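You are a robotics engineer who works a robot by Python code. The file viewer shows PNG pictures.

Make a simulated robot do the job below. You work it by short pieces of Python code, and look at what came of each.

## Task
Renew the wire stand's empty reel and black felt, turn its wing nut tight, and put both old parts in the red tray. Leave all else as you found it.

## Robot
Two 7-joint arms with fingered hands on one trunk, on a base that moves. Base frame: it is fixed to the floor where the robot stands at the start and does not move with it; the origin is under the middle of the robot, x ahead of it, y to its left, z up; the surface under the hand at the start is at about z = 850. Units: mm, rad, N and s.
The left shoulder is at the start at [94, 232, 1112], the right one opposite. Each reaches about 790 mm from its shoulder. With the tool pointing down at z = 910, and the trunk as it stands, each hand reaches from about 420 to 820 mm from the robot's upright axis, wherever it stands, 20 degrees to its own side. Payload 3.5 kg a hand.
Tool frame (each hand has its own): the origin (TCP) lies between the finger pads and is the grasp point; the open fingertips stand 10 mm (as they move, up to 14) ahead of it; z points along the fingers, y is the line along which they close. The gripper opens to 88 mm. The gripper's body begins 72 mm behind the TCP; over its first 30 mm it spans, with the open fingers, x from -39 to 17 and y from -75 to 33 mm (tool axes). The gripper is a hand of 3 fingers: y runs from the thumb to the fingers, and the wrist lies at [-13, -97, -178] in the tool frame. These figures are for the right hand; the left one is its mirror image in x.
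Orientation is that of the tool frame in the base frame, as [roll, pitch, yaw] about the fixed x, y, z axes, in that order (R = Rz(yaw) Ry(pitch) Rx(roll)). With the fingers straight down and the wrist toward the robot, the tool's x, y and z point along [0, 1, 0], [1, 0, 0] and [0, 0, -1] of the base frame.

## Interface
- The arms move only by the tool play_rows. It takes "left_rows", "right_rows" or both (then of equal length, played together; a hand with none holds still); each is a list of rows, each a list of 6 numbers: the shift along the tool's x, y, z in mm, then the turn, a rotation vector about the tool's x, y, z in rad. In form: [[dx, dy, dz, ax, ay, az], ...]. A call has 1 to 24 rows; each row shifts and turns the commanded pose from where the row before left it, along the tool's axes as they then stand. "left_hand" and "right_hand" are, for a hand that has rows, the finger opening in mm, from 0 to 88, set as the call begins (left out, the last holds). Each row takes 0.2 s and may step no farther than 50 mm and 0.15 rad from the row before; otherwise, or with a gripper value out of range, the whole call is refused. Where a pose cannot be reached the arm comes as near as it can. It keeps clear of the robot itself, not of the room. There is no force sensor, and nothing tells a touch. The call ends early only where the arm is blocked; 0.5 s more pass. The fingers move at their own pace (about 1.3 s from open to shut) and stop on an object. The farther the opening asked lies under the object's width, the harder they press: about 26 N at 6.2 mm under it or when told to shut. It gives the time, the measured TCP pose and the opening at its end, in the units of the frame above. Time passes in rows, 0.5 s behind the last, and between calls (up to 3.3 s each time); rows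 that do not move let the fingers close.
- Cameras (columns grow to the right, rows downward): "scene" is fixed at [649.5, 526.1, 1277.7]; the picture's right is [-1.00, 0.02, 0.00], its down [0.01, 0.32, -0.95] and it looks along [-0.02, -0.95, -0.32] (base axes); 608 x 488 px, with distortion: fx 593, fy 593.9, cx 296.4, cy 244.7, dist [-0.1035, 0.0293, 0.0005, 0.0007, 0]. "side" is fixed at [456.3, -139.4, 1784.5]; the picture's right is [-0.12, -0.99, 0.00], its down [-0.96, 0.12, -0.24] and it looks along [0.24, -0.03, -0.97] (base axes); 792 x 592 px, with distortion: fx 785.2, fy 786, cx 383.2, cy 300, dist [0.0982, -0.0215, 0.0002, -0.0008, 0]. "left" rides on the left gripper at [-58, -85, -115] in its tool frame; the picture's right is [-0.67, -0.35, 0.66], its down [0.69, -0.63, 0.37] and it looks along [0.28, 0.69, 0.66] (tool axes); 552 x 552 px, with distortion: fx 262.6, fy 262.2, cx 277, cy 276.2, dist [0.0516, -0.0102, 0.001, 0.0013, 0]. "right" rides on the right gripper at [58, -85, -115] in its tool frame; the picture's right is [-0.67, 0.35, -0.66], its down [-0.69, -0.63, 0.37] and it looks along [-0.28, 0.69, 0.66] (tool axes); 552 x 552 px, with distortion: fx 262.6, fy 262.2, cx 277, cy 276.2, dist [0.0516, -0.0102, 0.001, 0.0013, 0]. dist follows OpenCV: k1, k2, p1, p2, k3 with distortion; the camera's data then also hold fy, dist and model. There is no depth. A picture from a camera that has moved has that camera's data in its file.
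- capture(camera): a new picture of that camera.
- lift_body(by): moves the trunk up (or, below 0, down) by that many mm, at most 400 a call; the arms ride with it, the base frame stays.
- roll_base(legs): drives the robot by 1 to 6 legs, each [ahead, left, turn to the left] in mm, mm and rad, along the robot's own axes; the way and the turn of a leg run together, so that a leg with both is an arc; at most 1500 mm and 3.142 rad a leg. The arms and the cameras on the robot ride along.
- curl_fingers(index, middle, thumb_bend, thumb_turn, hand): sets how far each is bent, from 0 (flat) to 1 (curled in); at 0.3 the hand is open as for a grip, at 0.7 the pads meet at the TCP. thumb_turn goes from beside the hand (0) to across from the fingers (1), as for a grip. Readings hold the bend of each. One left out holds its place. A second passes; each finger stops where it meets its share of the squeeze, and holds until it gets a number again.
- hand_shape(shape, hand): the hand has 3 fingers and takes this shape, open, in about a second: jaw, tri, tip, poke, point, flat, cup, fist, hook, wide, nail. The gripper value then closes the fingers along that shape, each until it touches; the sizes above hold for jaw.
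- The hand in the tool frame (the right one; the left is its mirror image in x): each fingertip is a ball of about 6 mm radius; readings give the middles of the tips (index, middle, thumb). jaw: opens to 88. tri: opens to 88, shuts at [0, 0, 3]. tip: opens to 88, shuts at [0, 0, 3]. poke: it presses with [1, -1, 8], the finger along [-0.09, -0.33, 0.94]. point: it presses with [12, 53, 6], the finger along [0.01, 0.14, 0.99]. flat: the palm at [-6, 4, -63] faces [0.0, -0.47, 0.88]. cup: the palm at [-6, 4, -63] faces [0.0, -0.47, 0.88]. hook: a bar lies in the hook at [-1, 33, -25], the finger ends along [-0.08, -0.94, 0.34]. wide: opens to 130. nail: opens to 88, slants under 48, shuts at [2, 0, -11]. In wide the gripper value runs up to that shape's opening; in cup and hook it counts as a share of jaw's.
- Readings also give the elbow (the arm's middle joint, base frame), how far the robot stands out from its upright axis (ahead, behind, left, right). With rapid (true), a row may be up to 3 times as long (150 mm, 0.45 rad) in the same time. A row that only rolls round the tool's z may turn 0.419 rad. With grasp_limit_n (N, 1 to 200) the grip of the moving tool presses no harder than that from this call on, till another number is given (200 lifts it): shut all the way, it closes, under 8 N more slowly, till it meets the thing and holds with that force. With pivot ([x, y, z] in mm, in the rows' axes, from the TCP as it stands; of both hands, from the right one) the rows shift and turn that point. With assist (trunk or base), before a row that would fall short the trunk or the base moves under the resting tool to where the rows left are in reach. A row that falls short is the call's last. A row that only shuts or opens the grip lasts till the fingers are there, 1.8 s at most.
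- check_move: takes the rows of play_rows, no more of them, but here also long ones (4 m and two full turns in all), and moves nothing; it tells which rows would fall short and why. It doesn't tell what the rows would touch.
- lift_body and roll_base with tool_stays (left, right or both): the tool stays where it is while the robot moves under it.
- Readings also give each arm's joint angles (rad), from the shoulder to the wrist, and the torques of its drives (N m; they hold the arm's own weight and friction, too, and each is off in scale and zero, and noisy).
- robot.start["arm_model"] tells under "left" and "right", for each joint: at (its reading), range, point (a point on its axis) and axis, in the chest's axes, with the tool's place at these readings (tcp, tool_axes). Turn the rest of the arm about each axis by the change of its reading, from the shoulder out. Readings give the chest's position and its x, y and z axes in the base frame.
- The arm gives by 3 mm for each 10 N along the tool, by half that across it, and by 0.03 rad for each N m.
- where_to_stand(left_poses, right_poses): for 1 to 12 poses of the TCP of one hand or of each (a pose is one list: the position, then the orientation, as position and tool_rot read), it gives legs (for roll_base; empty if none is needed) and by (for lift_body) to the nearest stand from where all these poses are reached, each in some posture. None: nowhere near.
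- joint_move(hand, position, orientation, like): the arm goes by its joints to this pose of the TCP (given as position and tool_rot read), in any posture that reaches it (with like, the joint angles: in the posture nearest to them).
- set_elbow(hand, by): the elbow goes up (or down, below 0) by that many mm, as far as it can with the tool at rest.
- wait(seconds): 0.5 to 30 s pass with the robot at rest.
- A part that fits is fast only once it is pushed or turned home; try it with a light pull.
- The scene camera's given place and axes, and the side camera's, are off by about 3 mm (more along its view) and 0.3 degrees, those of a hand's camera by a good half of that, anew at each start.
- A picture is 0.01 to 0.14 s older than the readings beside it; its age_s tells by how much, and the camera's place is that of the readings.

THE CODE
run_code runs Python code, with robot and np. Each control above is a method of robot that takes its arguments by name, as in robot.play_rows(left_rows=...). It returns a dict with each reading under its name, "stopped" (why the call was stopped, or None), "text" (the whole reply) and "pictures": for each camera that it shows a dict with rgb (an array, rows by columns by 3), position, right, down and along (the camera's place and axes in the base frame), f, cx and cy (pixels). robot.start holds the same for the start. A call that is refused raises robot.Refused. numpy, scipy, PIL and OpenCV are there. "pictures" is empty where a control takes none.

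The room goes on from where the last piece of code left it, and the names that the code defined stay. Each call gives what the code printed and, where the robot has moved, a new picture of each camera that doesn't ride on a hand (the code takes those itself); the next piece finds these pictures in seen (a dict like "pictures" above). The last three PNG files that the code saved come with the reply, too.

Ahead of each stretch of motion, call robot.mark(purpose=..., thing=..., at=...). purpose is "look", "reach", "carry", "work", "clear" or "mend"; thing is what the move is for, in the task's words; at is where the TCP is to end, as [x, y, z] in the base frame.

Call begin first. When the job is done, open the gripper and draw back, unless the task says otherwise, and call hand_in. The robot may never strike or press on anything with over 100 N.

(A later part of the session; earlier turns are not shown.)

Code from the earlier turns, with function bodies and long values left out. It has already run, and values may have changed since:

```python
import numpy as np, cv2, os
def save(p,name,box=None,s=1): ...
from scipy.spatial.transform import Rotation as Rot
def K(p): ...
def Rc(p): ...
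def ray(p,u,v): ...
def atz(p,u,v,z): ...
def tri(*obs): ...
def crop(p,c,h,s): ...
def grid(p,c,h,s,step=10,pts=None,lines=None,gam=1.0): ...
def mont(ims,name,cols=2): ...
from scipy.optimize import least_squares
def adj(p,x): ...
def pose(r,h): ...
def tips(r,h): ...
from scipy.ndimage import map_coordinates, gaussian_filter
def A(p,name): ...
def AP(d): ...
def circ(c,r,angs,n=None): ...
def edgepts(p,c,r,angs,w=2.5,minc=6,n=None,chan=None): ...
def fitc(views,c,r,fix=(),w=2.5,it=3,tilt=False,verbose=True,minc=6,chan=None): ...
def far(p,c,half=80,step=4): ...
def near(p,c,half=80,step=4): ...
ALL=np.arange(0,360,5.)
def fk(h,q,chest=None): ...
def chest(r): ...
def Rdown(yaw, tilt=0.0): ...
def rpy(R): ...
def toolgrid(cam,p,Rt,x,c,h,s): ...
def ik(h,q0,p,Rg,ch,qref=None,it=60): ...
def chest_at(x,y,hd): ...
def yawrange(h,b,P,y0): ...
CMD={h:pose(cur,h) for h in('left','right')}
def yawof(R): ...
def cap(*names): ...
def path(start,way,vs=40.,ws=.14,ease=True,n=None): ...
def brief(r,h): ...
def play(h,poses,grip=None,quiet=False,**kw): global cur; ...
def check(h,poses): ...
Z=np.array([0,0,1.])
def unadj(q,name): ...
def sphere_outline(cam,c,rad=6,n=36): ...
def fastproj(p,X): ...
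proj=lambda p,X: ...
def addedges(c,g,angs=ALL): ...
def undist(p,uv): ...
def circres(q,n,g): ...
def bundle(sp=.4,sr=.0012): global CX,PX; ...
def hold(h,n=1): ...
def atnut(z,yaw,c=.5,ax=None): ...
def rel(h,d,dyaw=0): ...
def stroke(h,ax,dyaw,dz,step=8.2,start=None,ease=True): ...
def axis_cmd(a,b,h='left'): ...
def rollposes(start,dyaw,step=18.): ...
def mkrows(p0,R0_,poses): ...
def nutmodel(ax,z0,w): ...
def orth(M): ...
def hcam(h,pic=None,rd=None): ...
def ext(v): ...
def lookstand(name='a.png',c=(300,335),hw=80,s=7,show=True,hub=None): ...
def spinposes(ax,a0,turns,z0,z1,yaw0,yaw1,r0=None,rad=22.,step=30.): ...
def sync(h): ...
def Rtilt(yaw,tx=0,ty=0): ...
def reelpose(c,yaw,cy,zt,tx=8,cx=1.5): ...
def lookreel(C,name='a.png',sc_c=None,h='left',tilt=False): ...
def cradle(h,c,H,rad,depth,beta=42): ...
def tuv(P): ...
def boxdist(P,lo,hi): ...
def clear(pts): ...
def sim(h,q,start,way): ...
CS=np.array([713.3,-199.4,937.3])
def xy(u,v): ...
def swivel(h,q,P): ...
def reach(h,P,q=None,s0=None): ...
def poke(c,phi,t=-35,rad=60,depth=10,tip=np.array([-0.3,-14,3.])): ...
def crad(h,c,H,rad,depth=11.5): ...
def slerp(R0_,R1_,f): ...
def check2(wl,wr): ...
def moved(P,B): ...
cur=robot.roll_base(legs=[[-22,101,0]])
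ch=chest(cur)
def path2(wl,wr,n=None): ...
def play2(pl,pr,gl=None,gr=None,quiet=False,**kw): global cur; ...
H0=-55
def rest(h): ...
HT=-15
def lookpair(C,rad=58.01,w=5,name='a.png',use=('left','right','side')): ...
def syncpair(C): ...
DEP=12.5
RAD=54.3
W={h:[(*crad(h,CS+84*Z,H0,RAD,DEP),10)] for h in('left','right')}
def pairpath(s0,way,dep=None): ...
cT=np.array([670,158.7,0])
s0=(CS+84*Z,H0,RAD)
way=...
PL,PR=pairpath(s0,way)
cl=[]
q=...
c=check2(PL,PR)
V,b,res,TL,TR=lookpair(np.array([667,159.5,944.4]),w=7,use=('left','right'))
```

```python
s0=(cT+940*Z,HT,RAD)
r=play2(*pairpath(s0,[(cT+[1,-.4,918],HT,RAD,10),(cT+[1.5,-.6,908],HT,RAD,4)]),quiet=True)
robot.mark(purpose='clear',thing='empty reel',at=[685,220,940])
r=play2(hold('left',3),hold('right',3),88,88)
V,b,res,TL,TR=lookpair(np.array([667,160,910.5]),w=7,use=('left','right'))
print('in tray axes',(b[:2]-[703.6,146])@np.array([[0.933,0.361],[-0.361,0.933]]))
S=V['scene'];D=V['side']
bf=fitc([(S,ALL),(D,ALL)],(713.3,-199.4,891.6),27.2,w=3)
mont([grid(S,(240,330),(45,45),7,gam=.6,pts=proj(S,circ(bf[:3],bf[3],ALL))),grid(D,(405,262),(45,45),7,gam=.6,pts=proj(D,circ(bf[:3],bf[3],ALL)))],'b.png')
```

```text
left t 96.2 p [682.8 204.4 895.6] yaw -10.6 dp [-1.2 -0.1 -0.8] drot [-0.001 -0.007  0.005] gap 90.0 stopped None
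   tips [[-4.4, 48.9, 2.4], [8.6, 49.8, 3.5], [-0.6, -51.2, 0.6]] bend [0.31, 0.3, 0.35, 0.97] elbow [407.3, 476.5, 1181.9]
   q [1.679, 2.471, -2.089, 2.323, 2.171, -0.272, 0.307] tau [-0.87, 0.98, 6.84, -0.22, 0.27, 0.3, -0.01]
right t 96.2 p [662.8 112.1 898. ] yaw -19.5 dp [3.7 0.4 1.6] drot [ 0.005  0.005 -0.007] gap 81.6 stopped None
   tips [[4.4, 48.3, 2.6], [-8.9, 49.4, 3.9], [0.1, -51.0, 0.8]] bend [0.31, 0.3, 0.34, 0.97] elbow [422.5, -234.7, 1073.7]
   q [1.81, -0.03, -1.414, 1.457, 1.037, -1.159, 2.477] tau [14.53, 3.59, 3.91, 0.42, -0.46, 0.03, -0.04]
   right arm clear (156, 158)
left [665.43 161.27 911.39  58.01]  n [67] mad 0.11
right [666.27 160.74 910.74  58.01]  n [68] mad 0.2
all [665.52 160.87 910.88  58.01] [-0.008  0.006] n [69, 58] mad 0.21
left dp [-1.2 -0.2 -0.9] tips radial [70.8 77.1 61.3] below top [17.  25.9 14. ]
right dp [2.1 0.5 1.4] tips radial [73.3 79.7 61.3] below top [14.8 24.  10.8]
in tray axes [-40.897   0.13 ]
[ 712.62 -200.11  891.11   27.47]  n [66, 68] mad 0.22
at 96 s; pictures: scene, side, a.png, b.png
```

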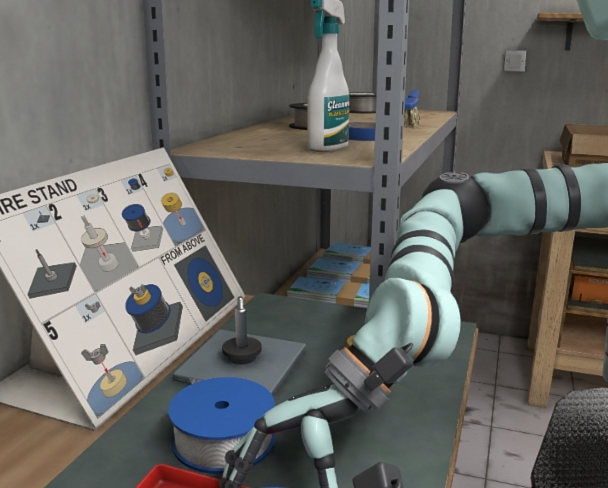

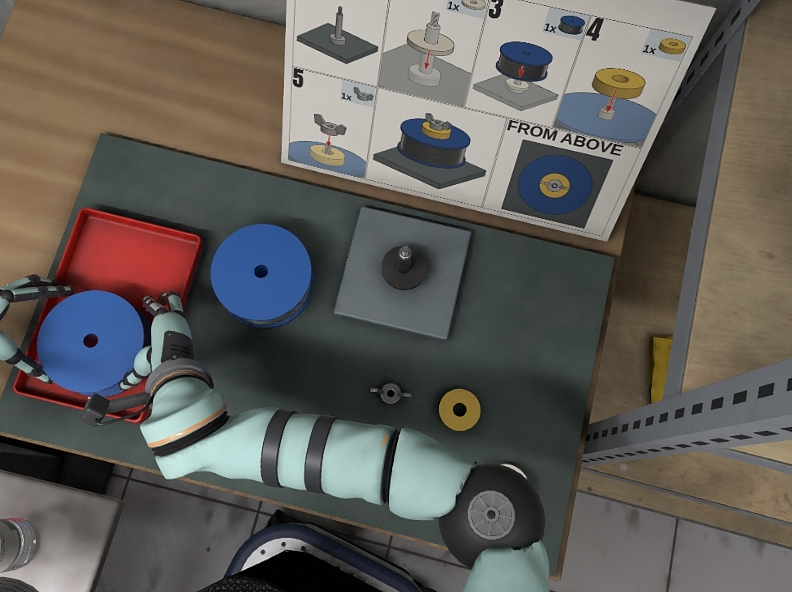

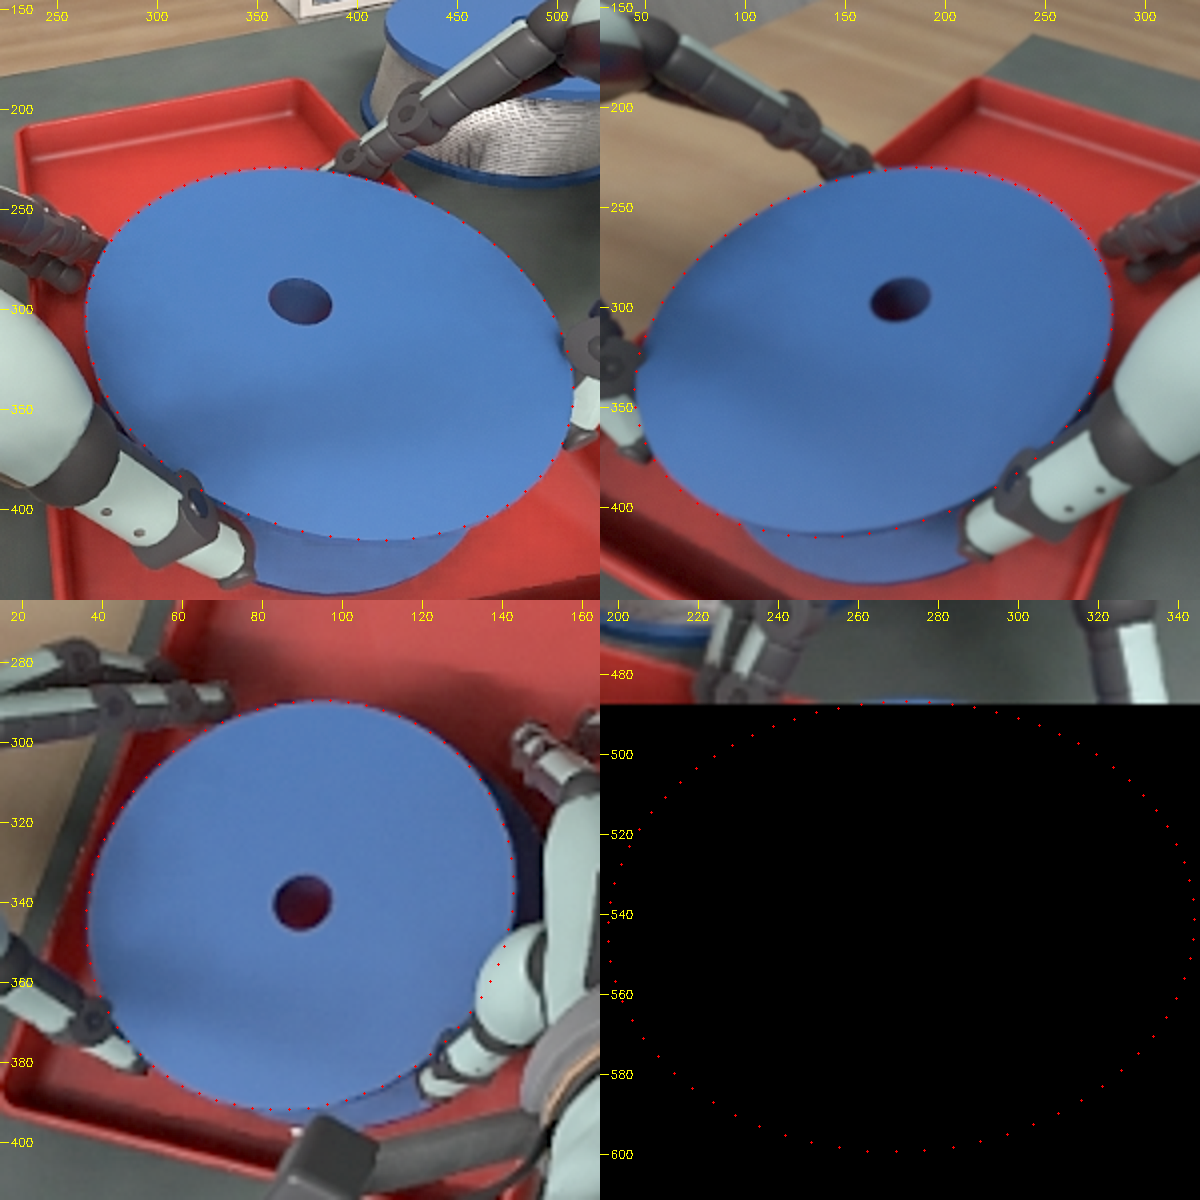

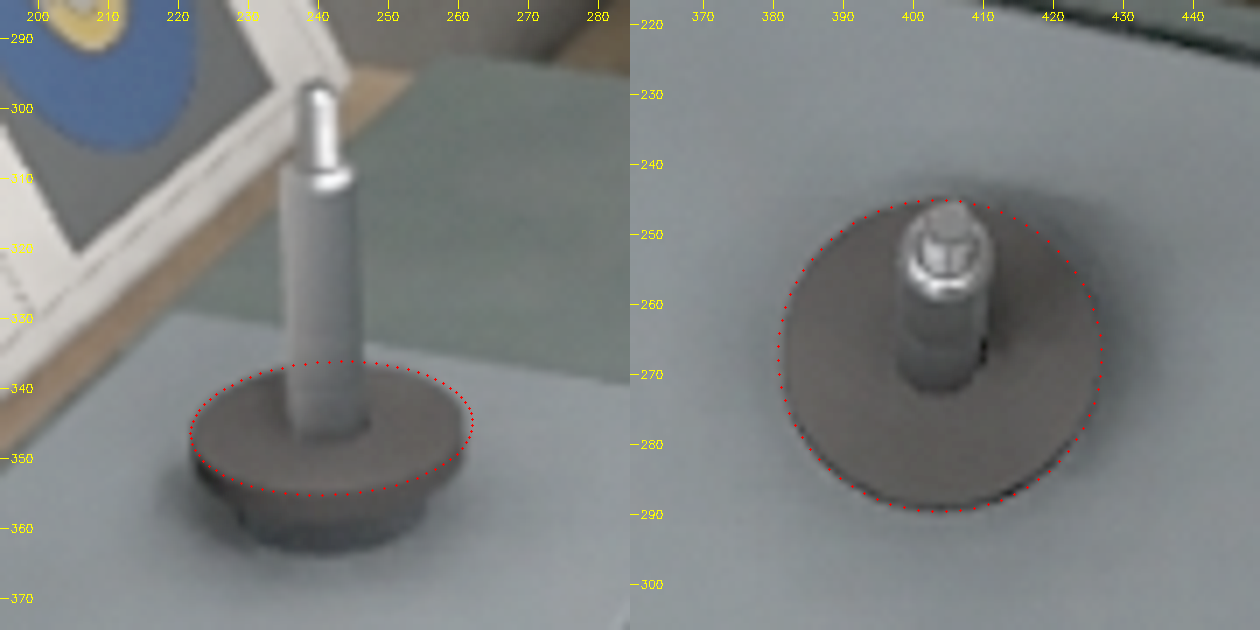

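```python
def Rlean(h,yaw,beta): return Rdown(yaw)@Rot.from_euler('y',beta*(1 if h=='right' else -1),degrees=True).as_matrix()
def feltpose(h,c,yaw,beta=20,dz=0.):
    """c: centre of the felt's mid plane"""
    Rr=Rlean(h,yaw,beta); g=np.array([(-1.2 if h=='right' else 1.2),0,3.0])
    return (np.array(c,float)+dz*Z-Rr@g,Rr)
for h,T in(('left',TL),('right',TR)): CMD[h]=T
f=np.array([np.cos(np.radians(HT)),np.sin(np.radians(HT)),0]); l=np.array([-f[1],f[0],0])
pl,Rl=CMD['left']; pr,Rr_=CMD['right']
robot.mark(purpose='clear',thing='empty reel',at=[685,225,950])
wL=[(pl-4.5*f+3*l+2*Z,Rl,6),(pl-5*f+10*l+18*Z,Rl,10),(pl-5*f+22*l+60*Z,Rl,25)]
wR=[(pr-5.5*f-3*l+2*Z,Rr_,6),(pr-6*f-10*l+18*Z,Rr_,10),(pr-6*f-22*l+60*Z,Rr_,25)]
r=play2(*path2(wL,wR),quiet=True)
BF=np.array([712.9,-199.8,888.3]); WF=np.array([447.2,-280.2,872.8])
YL=-40; YR=5
gl=feltpose('left',BF,YL,dz=98); gr=feltpose('right',WF,YR,dz=35)
pl,Rl=CMD['left']; pr,Rr_=CMD['right']
wL=[(np.array([700,180,1000.]),slerp(Rl,gl[1],.15),20),(np.array([715,-60,1025.]),slerp(Rl,gl[1],.7)),(gl[0]+[0,25,22],gl[1]),(*gl,20)]
wR=[(np.array([610,20,985.]),slerp(Rr_,gr[1],.1)),(np.array([490,-170,985.]),slerp(Rr_,gr[1],.5)),(gr[0]+[0,12,35],gr[1]),(*gr,20)]
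for h,w in(('left',wL),('right',wR)): sim(h,np.array(cur[h+'_joint angles']),CMD[h],[x[:2] for x in w])
PL,PR=path2(wL,wR); print(len(PL)); c=check2(PL+[feltpose('left',BF,YL)],PR+[feltpose('right',WF,YR)])
```

```text
left [ 700.  180. 1000.] err 2.3 q [ 1.18  2.5  -1.36  2.3   2.76 -0.43  0.13] elbow [ 411.  443. 1257.] wrist [ 639.  313. 1140.] clear (575, 577)
    left [ 715.  -60. 1025.] err 0.2 q [-0.2   2.54  0.33  2.02  2.28 -0.3   0.92] elbow [ 546.  285. 1311.] wrist [ 677.   66. 1180.] clear (464, 467)
    left [ 713. -175. 1012.] err 61.0 q [-1.12  2.54  1.5   1.67  1.83 -0.89  1.29] elbow [ 628.  247. 1206.] wrist [ 701.  -29. 1184.] clear (384, 384)
    left [ 713. -200.  990.] err 126.4 q [-1.12  2.54  1.45  1.63  1.77 -0.83  1.33] elbow [ 628.  248. 1205.] wrist [ 717.  -24. 1174.] clear (398, 394)
    right [610.  20. 985.] err 0.0 q [ 1.88  0.36 -1.3   1.89  1.26 -1.28  2.44] elbow [ 395. -335. 1137.] wrist [ 489.  -64. 1125.] clear (88, 94)
    right [ 490. -170.  985.] err 0.0 q [ 1.76  1.16 -1.31  2.41  1.43 -0.98  1.86] elbow [ 216. -487. 1165.] wrist [ 383. -255. 1135.] clear (91, 98)
    right [ 447. -268.  946.] err 0.0 q [ 1.62  1.47 -1.37  2.37  1.7  -0.78  1.  ] elbow [ 120. -502. 1161.] wrist [ 357. -349. 1109.] clear (96, 96)
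    right [ 447. -280.  911.] err 0.0 q [ 1.53  1.46 -1.4   2.34  1.59 -0.71  0.95] elbow [ 119. -505. 1144.] wrist [ 357. -361. 1074.] clear (91, 92)
15
every row is in reach
left
at 100 s; pictures: scene, side
```

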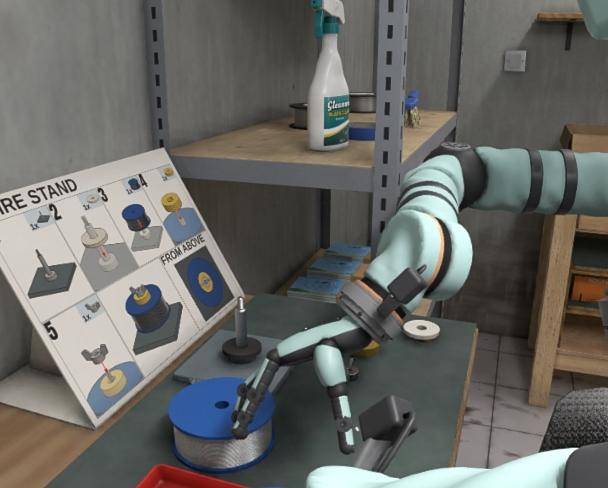

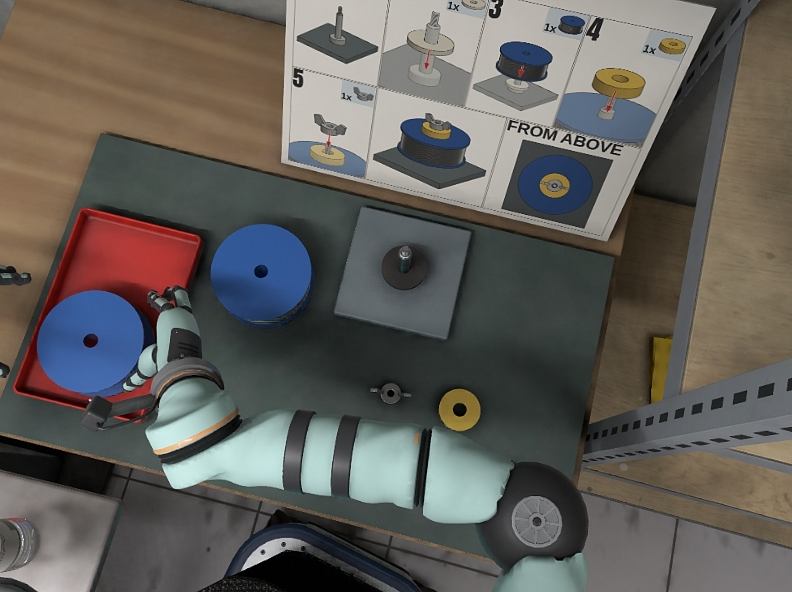

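```python
brief(cur,'left')
robot.mark(purpose='reach',thing='black felt',at=[713,-200,891])
r=play2(PL,PR,78,74)
def lookfelt(h,c,rad=27.3,w=5,extra=()):
    q,T=hcam(h); a=fitc([(q,ALL)],c,rad,fix=('r','z'),w=w); a2=fitc([(q,ALL)],a[:3],rad,fix=('r',),w=3)
    print(h,'tcp',np.round(T[0],1),'dp',np.round(T[0]-CMD[h][0],1))
    return q,T,a,a2
qL,TL,aL,aL2=lookfelt('left',BF+3*Z); qR,TR,aR,aR2=lookfelt('right',WF+3*Z)
mont([grid(q,proj(q,a[:3])[0]-[20 if k==0 else -20,10],(100,100),3,step=20,gam=.7,pts=proj(q,circ(a[:3],a[3],ALL))) for k,(q,a) in enumerate(((qL,aL2),(qR,aR2)))],'a.png')
```

```text
left t 98.8 p [683.8 226.1 956.3] yaw -10.6 dp [ 0.2 -0.7  0.8] drot [-0.    -0.002 -0.001] gap 90.0 stopped None
   tips [[-4.4, 48.9, 2.4], [8.6, 49.8, 3.5], [-0.6, -51.2, 0.6]] bend [0.31, 0.3, 0.35, 0.97] elbow [379.9, 459.7, 1231.0]
   q [1.386, 2.571, -1.731, 2.304, 2.773, -0.419, -0.052] tau [-0.85, 4.59, 6.36, -0.93, 0.31, 0.16, -0.01]
left t 103.6 p [ 711.4 -197.6  990.9] yaw -40.1 dp [-1.4  2.3  1.4] drot [-0.003  0.001 -0.001] gap 78.8 stopped None
   tips [[-4.6, 45.7, 2.8], [8.5, 45.0, 3.6], [-0.2, -45.1, 3.4]] bend [0.35, 0.34, 0.33, 0.98] elbow [677.2, 194.5, 1066.5]
   q [1.381, 0.96, -0.784, 1.806, 1.585, -1.497, 1.517] tau [9.73, 6.51, 8.71, 0.32, 0.01, 0.16, -0.06]
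right t 103.6 p [ 448.2 -282.4  909.3] yaw 5.4 dp [ 1.  -2.3 -1.7] drot [ 0.004 -0.007  0.006] gap 75.5 stopped None
   tips [[5.5, 43.1, 3.9], [-8.6, 42.5, 2.7], [-0.1, -44.0, 3.7]] bend [0.36, 0.36, 0.36, 0.98] elbow [115.0, -505.4, 1128.8]
   q [1.417, 1.456, -1.264, 2.346, 1.607, -0.763, 0.951] tau [11.39, 4.95, 3.42, 0.32, -0.02, 0.28, -0.02]
   right arm clear (92, 92)
[ 713.25 -198.29  891.3    27.3 ]  n [47] mad 0.3
[ 712.65 -197.78  894.     27.3 ]  n [45] mad 0.27
left tcp [ 711.4 -198.5  990.1] dp [-1.5  1.3  0.6]
[ 446.74 -279.65  875.8    27.3 ]  n [50] mad 0.18
[ 448.28 -279.43  873.66   27.3 ]  n [48] mad 0.06
right tcp [ 448.1 -281.9  909.4] dp [ 0.9 -1.8 -1.6]
at 104 s; pictures: scene, side, a.png
```

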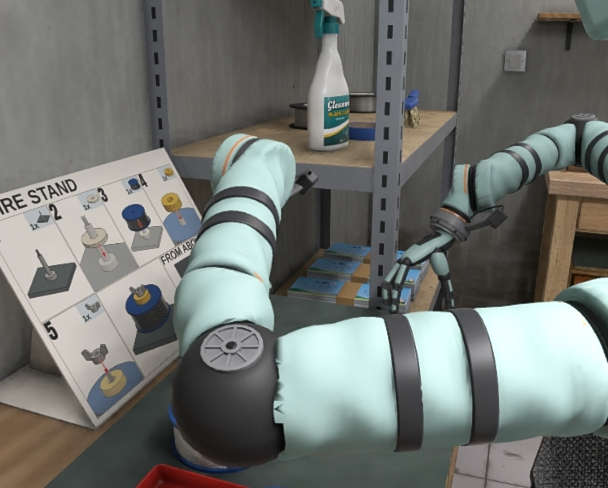

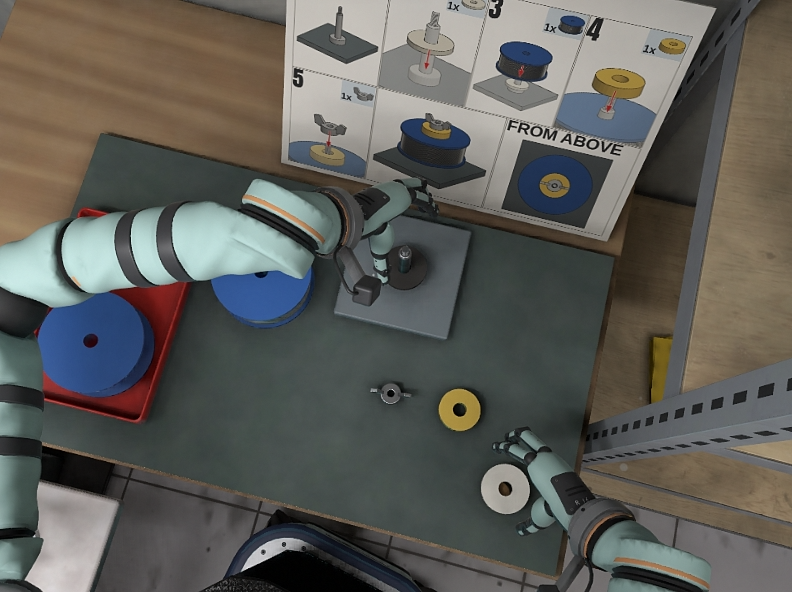

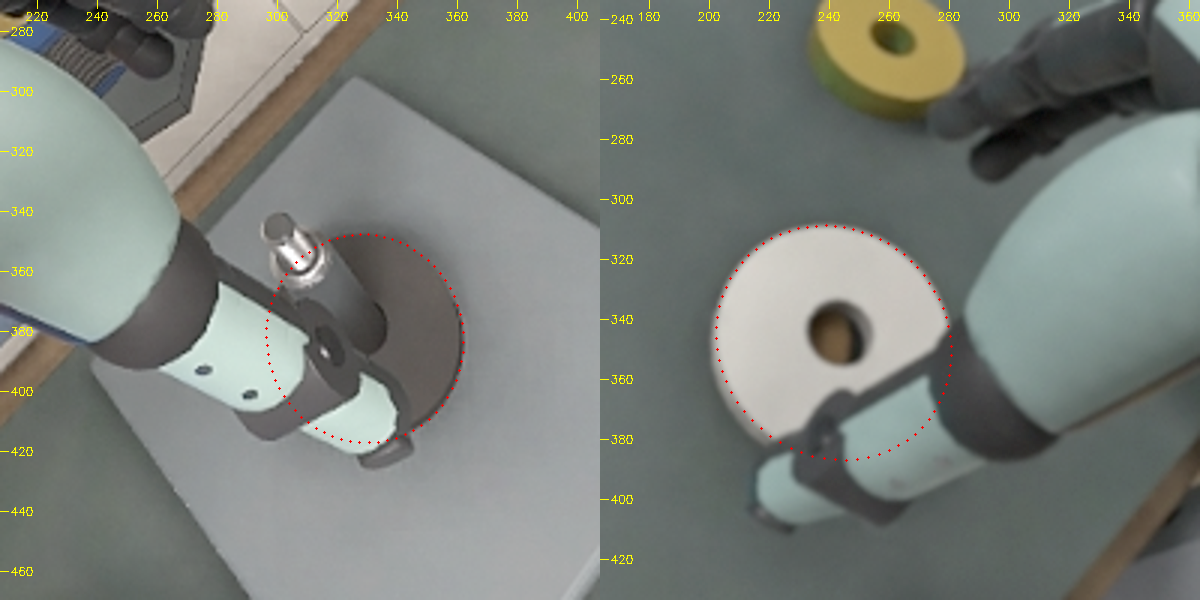

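```python
cur=robot.set_elbow(hand='left',by=130); brief(cur,'left')
qL,TL,aL,aL2=lookfelt('left',BF+3*Z)
CMD['left']=TL; CMD['right']=TR
BFl=np.array([aL[0],aL[1],888.4]); WFr=np.array([447.3,-279.6,872.2])
wL=[(*feltpose('left',BFl,YL,dz=30),20),(*feltpose('left',BFl,YL,dz=0),10)]
wR=[(*feltpose('right',WFr,YR,dz=0.3),6)]
PL,PR=path2(wL,wR); c=check2(PL,PR); assert 'fall short' not in c['text']
r=play2(PL,PR)
qL,TL,aL,aL2=lookfelt('left',BF+3*Z); qR,TR,aR,aR2=lookfelt('right',WF+3*Z)
for h,T,a,a2 in(('left',TL,aL,aL2),('right',TR,aR,aR2)):
    tp=T[0]+np.array(cur[h+'_fingertips'])@T[1].T
    print(h,'felt mid in tool',T[1].T@(a[:3]-3*Z-T[0]),T[1].T@(a2[:3]-3*Z-T[0]),'tips over mid plane',tp[:,2]-a[2]+3,tp[:,2]-a2[2]+3)
Q=cap('scene')
mont([grid(q,(277,330),(100,100),3,step=20,gam=.7,pts=proj(q,circ(a[:3],a[3],ALL))) for k,(q,a) in enumerate(((qL,aL2),(qR,aR2)))]+[grid(Q['scene'],(240,320),(50,50),6,gam=.7),grid(Q['scene'],(422,320),(50,50),6,gam=.7)],'a.png')
```

```text
left t 105.0 p [ 711.6 -198.8  991.5] yaw -40.1 dp [-1.2  1.1  2. ] drot [-0.004  0.    -0.002] gap 78.8 stopped None
   tips [[-4.6, 45.7, 2.8], [8.5, 45.0, 3.6], [-0.2, -45.1, 3.4]] bend [0.35, 0.34, 0.33, 0.98] elbow [664.3, 207.3, 1195.2]
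   q [1.929, 1.148, -1.566, 1.822, 1.646, -0.927, 1.491] tau [9.31, 3.1, 9.06, -1.81, 0.03, 0.12, -0.02]
[ 713.57 -198.89  891.3    27.3 ]  n [44] mad 0.24
[ 713.09 -198.54  893.51   27.3 ]  n [45] mad 0.27
left tcp [ 711.3 -199.   990.7] dp [-1.5  0.8  1.2]
every row is in reach
left 
left t 106.8 p [ 713.  -198.7  890.4] yaw -40.1 dp [-0.5  0.3 -1.2] drot [-0.002  0.    -0.001] gap 78.8 stopped None
   tips [[-4.6, 45.7, 2.8], [8.5, 45.0, 3.6], [-0.2, -45.1, 3.4]] bend [0.35, 0.34, 0.33, 0.98] elbow [677.9, 194.5, 1143.9]
   q [1.737, 1.075, -1.613, 1.817, 1.309, -0.785, 1.616] tau [9.74, 4.55, 8.83, -0.62, -0.07, 0.05, 0.03]
right t 106.8 p [ 448.1 -279.5  877.2] yaw 5.2 dp [ 0.8 -0.   1.5] drot [-0.     0.002  0.004] gap 75.5 stopped None
   tips [[5.5, 43.1, 3.9], [-8.6, 42.5, 2.7], [-0.1, -44.0, 3.7]] bend [0.36, 0.36, 0.36, 0.98] elbow [121.6, -509.0, 1114.8]
   q [1.372, 1.412, -1.325, 2.335, 1.461, -0.719, 0.997] tau [11.45, 5.72, 3.29, 0.59, -0.08, 0.24, -0.02]
   right arm clear (94, 104)
[ 713.32 -198.98  891.3    27.3 ]  n [34] mad 0.14
[ 714.51 -200.29  888.98   27.3 ]  n [38] mad 0.11
left tcp [ 713.2 -199.4  889.5] dp [-0.3 -0.5 -2.2]
[ 447.37 -280.17  875.8    27.3 ]  n [44] mad 0.2
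[ 448.27 -279.91  874.49   27.3 ]  n [44] mad 0.11
right tcp [ 447.  -279.5  877.3] dp [-0.3 -0.   1.6]
left felt mid in tool [ 0.785 -0.204  0.947] [1.364 1.546 3.201] tips over mid plane [ 0.117 -5.148 -1.963] [ 2.432 -2.833  0.352]
right felt mid in tool [-2.163  0.319  4.032] [-2.446  1.241  5.316] tips over mid plane [ 2.658 -1.036  1.108] [3.963 0.27  2.413]
at 107 s; pictures: scene, side, a.png
```

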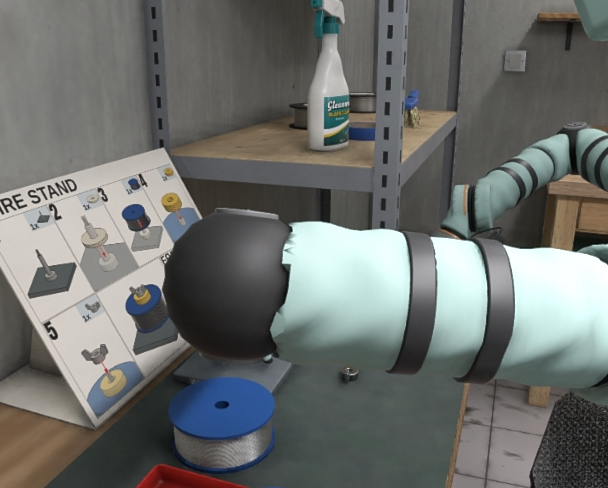

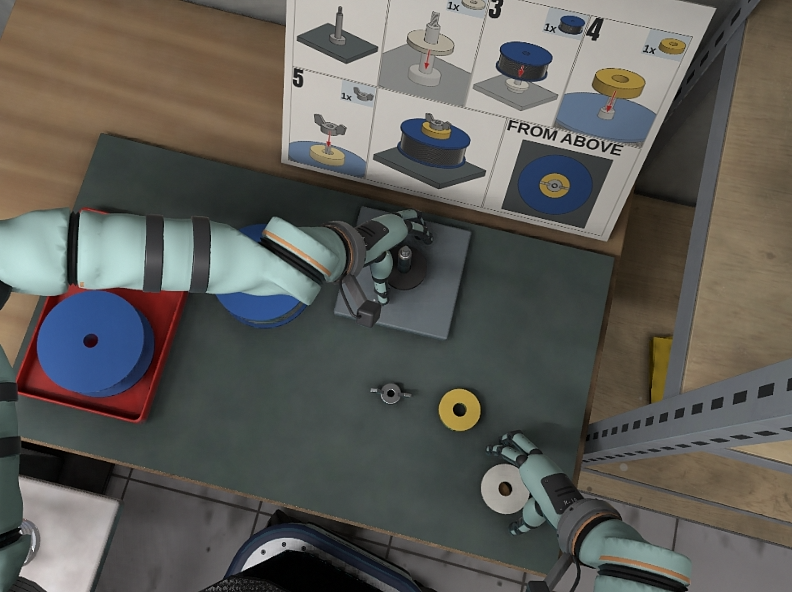

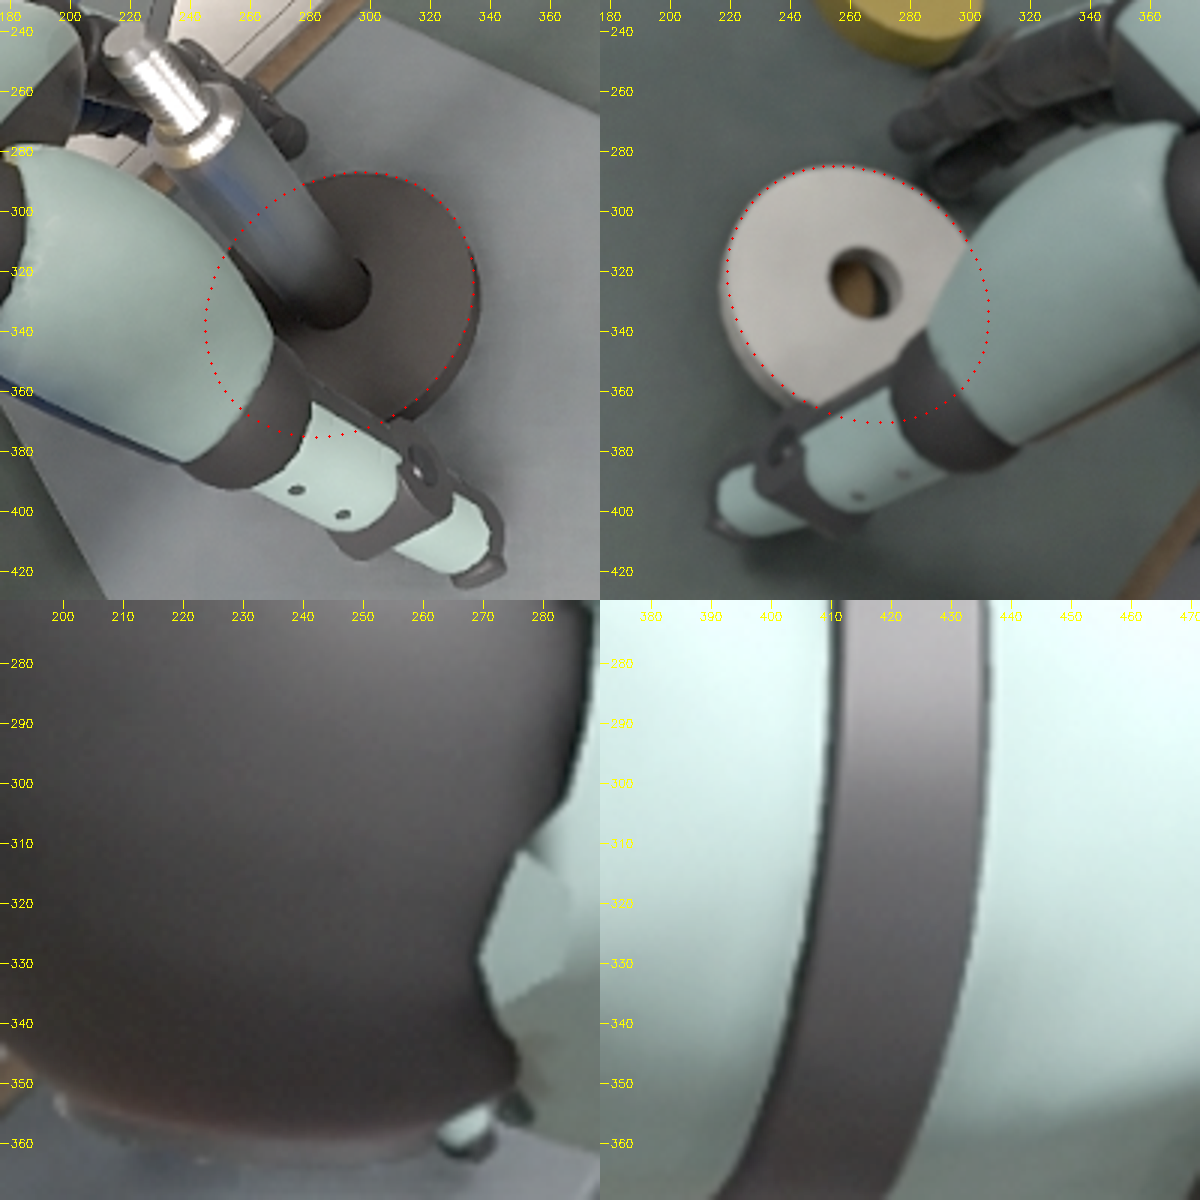

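```python
tl=rel('left',[0.3,0,0.6]); tr=rel('right',[0.5,-0.3,-1.6])
r=play2([tl],[tr],quiet=True)
r=play2([tl],[tr],42,42,grasp_limit_n=10)
def both_felts(cl,cr):
    global qL,TL,aL,aL2,qR,TR,aR,aR2
    qL,TL,aL,aL2=lookfelt('left',cl); qR,TR,aR,aR2=lookfelt('right',cr)
    for h,T,a,a2 in(('left',TL,aL,aL2),('right',TR,aR,aR2)):
        print(h,'felt mid in tool',T[1].T@(a[:3]-3*Z-T[0]),T[1].T@(a2[:3]-3*Z-T[0]))
    mont([grid(q,(277,330),(75,75),4,step=20,gam=.7,pts=proj(q,circ(a[:3],a[3],ALL))) for k,(q,a) in enumerate(((qL,aL2),(qR,aR2)))],'a.png')
both_felts(BF+3*Z,WF+3*Z)
```

```text
left t 108.9 p [ 713.5 -198.3  891.5] yaw -40.1 dp [-0.3  0.7 -0.7] drot [-0.002  0.    -0.001] gap 44.0 stopped None
   tips [[-5.1, 28.1, 3.0], [9.6, 28.0, 2.7], [0.3, -29.0, 1.5]] bend [0.5, 0.5, 0.5, 1.0] elbow [676.8, 195.2, 1143.3]
   q [1.738, 1.077, -1.614, 1.813, 1.312, -0.784, 1.611] tau [9.82, 4.53, 8.89, -0.88, -0.06, 0.2, 0.0]
right t 108.9 p [ 449.  -279.2  875.3] yaw 5.2 dp [1.2 0.6 1.2] drot [-0.001 -0.001  0.004] gap 44.9 stopped None
   tips [[5.0, 27.7, 2.8], [-8.9, 29.0, 2.8], [-0.1, -29.0, 3.0]] bend [0.5, 0.5, 0.5, 1.0] elbow [121.4, -508.4, 1112.0]
   q [1.368, 1.407, -1.325, 2.33, 1.452, -0.719, 0.997] tau [10.92, 4.9, 2.75, 0.69, 0.16, 0.05, -0.05]
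   right arm clear (93, 103)
[ 713.49 -199.16  891.3    27.3 ]  n [36] mad 0.26
[ 713.73 -199.49  890.66   27.3 ]  n [37] mad 0.25
left tcp [ 713.6 -198.7  890.6] dp [-0.2  0.3 -1.6]
[ 447.3 -279.4  875.8   27.3]  n [37] mad 0.49
[ 447.56 -279.42  875.39   27.3 ]  n [38] mad 0.49
right tcp [ 448.4 -279.2  875.2] dp [0.6 0.6 1. ]
left felt mid in tool [0.417 0.24  2.314] [0.547 0.639 2.952]
right felt mid in tool [-0.861 -1.077  2.207] [-1.046 -0.825  2.574]
at 109 s; pictures: scene, side, a.png
```

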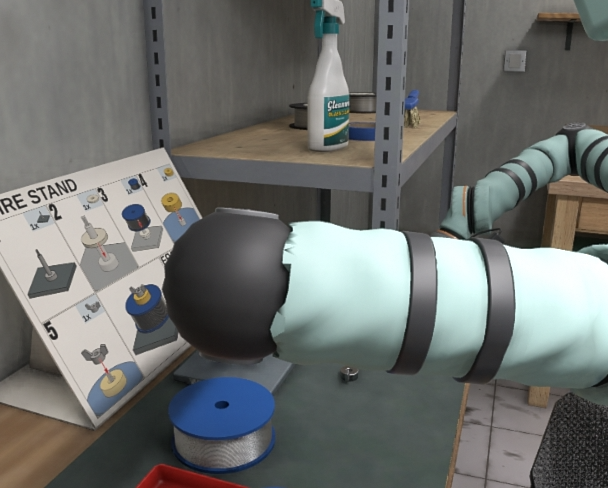

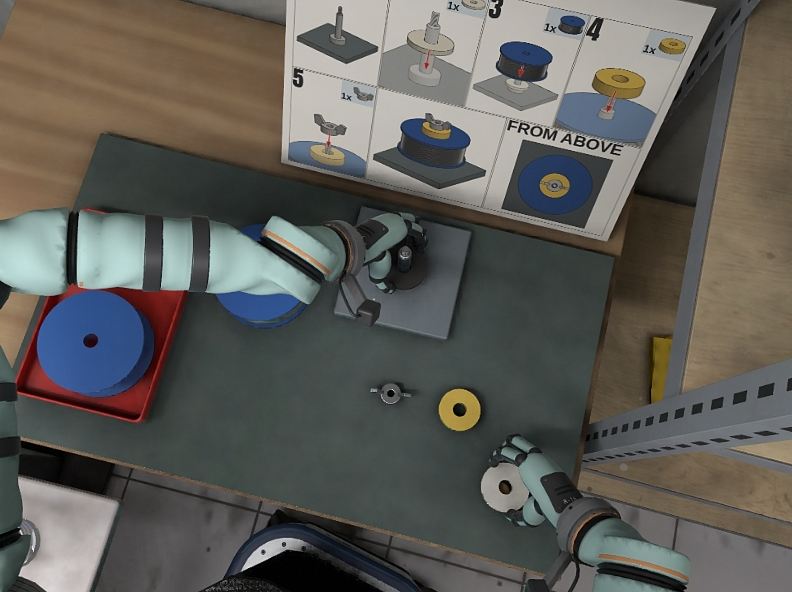

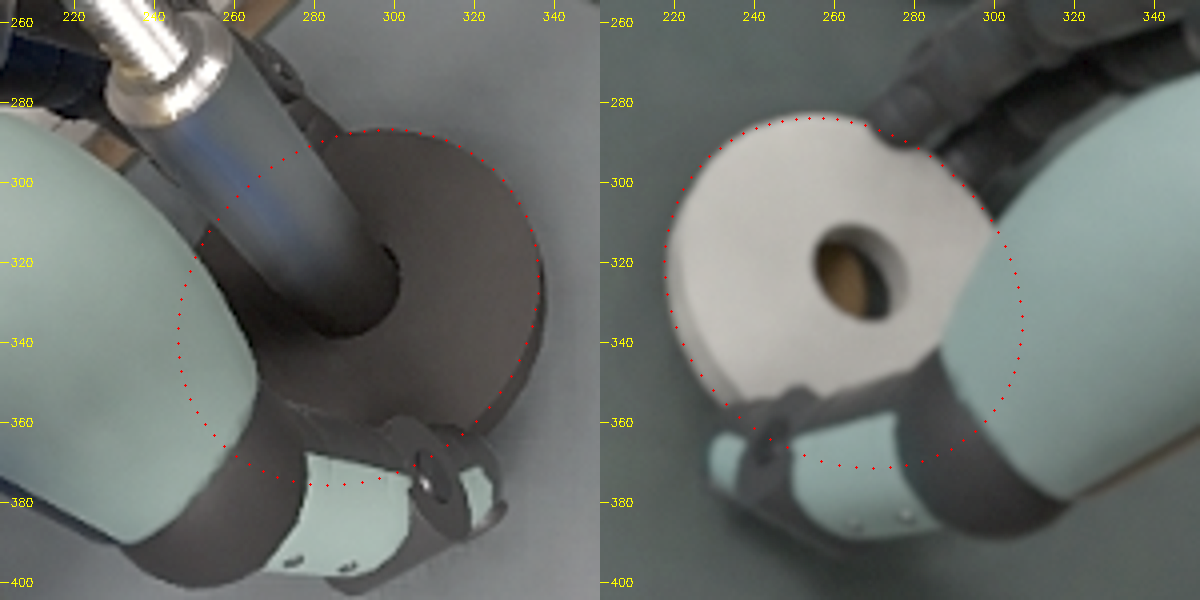

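```python
Q=cap('side')
def fitring(views,c,ro,ri,n0=(0,0),w=3,it=4,verbose=True):
    x=np.array([*c,*n0],float)
    def ring(x,r,angs):
        n=np.array([x[3],x[4],1.]); n/=np.linalg.norm(n); a=np.cross([0,1,0],n); a/=np.linalg.norm(a); b=np.cross(n,a); t=np.radians(angs)
        return x[:3]+r*(np.outer(np.cos(t),a)+np.outer(np.sin(t),b))
    def edges(p,x,r,angs,w):
        uv=proj(p,ring(x,r,angs)); t=proj(p,ring(x,r,angs+1.))-proj(p,ring(x,r,angs-1.)); t/=np.linalg.norm(t,axis=1)[:,None]; nn=np.c_[t[:,1],-t[:,0]]
        s=np.arange(-w-1,w+1.01,.25); im=p['rgb'].astype(float); out=[]
        for a,u,m in zip(angs,uv,nn):
            xy=u+s[:,None]*m; pr=np.array([map_coordinates(im[:,:,ch],[xy[:,1],xy[:,0]],order=1,mode='nearest') for ch in range(3)])
            g=np.linalg.norm(pr[:,4:]-pr[:,:-4],axis=0); ss=s[2:-2]; i=np.argmax(g[2:-2])+2
            if g[i]<6 or i in(2,len(g)-3): continue
            lo,hi=max(i-4,0),min(i+5,len(g)); ww=np.clip(g[lo:hi]-.5*g[i],0,None); out.append((a,*(u+m*(ww@ss[lo:hi])/ww.sum())))
        return np.array(out).reshape(-1,3)
    for k in range(it):
        E=[(p,r,edges(p,x,r,ALL,w if k==0 else 1.6)) for p in views for r in(ro,ri) if r]
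        def f(y):
            rr=[]
            for p,r,e in E:
                if len(e)==0: continue
                uv=proj(p,ring(y,r,e[:,0])); t=proj(p,ring(y,r,e[:,0]+1))-proj(p,ring(y,r,e[:,0]-1)); t/=np.linalg.norm(t,axis=1)[:,None]; d=e[:,1:]-uv
                rr+=list(d[:,0]*t[:,1]-d[:,1]*t[:,0])
            return np.array(rr)
        s=least_squares(f,x,loss='cauchy',f_scale=.3); x=s.x
    if verbose: print(np.round(x[:3],2),'tilt',np.round(np.degrees(np.arctan(x[3:])),1),[len(e[2]) for e in E],'mad %.2f'%np.median(abs(s.fun)))
    return x,lambda r: ring(x,r,ALL)
x,rg=fitring([qR,Q['side']],(447.5,-280,877.5),27.25,7.55,(0,-.2),w=4)
mont([grid(qR,(265,330),(60,60),5,gam=.7,pts=proj(qR,np.vstack([rg(27.25),rg(7.55)]))),grid(Q['side'],(505,485),(50,50),6,gam=.7,pts=proj(Q['side'],np.vstack([rg(27.25),rg(7.55)])))],'a.png')
```

```text
[ 448.95 -280.23  875.4 ] tilt [ 2.7 -4.1] [38, 71, 61, 72] mad 0.24
at 109 s; pictures: a.png
```

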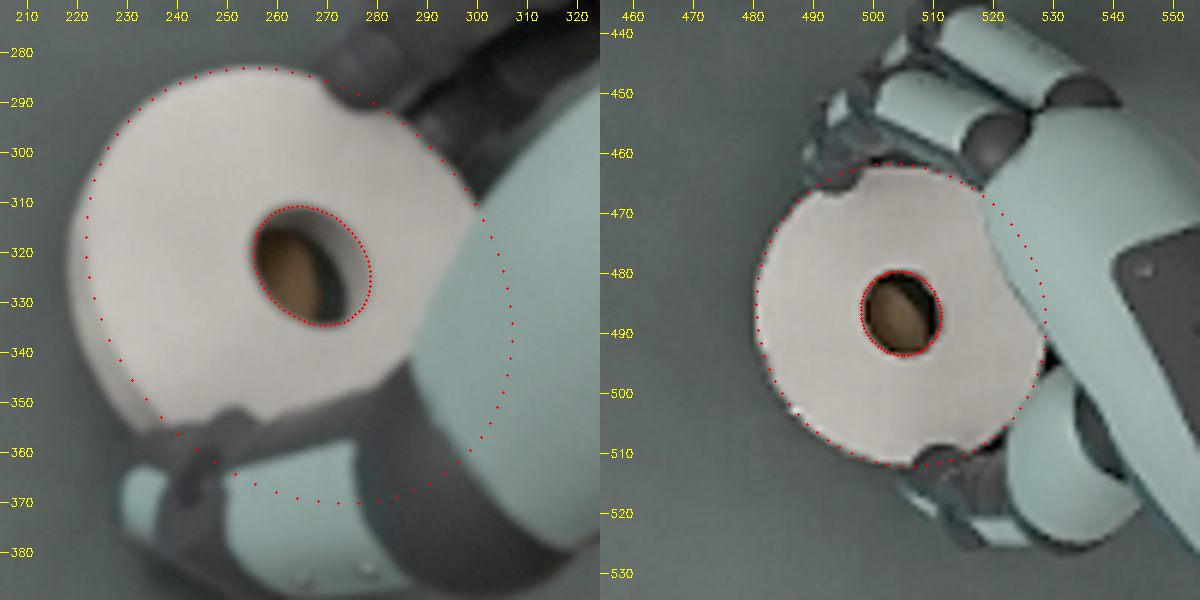

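```python
robot.mark(purpose='carry',thing='black felt',at=[757,125,876])
wL=[(*rel('left',[0,0,12]),5),(*rel('left',[0,0,90]),10)]
wR=[(*rel('right',[0,0,15]),5),(*rel('right',[3,8,60]),10)]
r=play2(*path2(wL,wR))
Q=cap('side','scene'); qL,TL=hcam('left'); qR,TR=hcam('right')
xr,rg=fitring([qR,Q['side']],TR[0]+[0.5,-1,0.2],27.25,7.55,(0.05,-.1),w=5)
xl,rgl=fitring([qL],TL[0]+[0,-.5,0.5],27.3,7.55,(0,0),w=5)
mont([grid(qR,(265,330),(60,60),5,gam=.7,pts=proj(qR,np.vstack([rg(27.25),rg(7.55)]))),grid(qL,(290,330),(75,75),4,gam=.7,pts=proj(qL,np.vstack([rgl(27.25),rgl(7.55)]))),grid(Q['side'],(505,485),(50,50),6,gam=.7,pts=proj(Q['side'],np.vstack([rg(27.25),rg(7.55)])))],'a.png')
```

```text
left t 111.8 p [ 714.9 -199.3  981.1] yaw -40.1 dp [ 1.1 -0.3 -1.1] drot [-0.003  0.001 -0.001] gap 43.2 stopped None
   tips [[-5.1, 28.1, 3.0], [9.2, 25.4, 3.9], [0.3, -29.0, 1.5]] bend [0.5, 0.52, 0.51, 1.0] elbow [662.4, 202.6, 1195.9]
   q [1.913, 1.136, -1.587, 1.808, 1.618, -0.895, 1.487] tau [9.72, 4.51, 8.72, -1.13, -0.08, 0.16, 0.06]
right t 111.8 p [ 451.2 -271.7  934.5] yaw 5.2 dp [0.4 0.1 0.4] drot [-0.001  0.001  0.003] gap 44.2 stopped None
   tips [[5.0, 27.7, 2.8], [-9.3, 27.2, 3.4], [-0.3, -29.6, 2.5]] bend [0.5, 0.5, 0.51, 1.0] elbow [121.9, -505.6, 1143.3]
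   q [1.51, 1.443, -1.274, 2.356, 1.67, -0.815, 1.007] tau [10.9, 4.68, 3.42, 0.13, -0.08, 0.33, -0.01]
   right arm clear (93, 93)
[ 451.69 -272.77  934.26] tilt [ 2.8 -2.8] [32, 67, 60, 72] mad 0.24
[ 715.2  -201.26  979.02] tilt [ -2.5 -20.7] [12, 72] mad 0.15
at 112 s; pictures: scene, side, a.png
```

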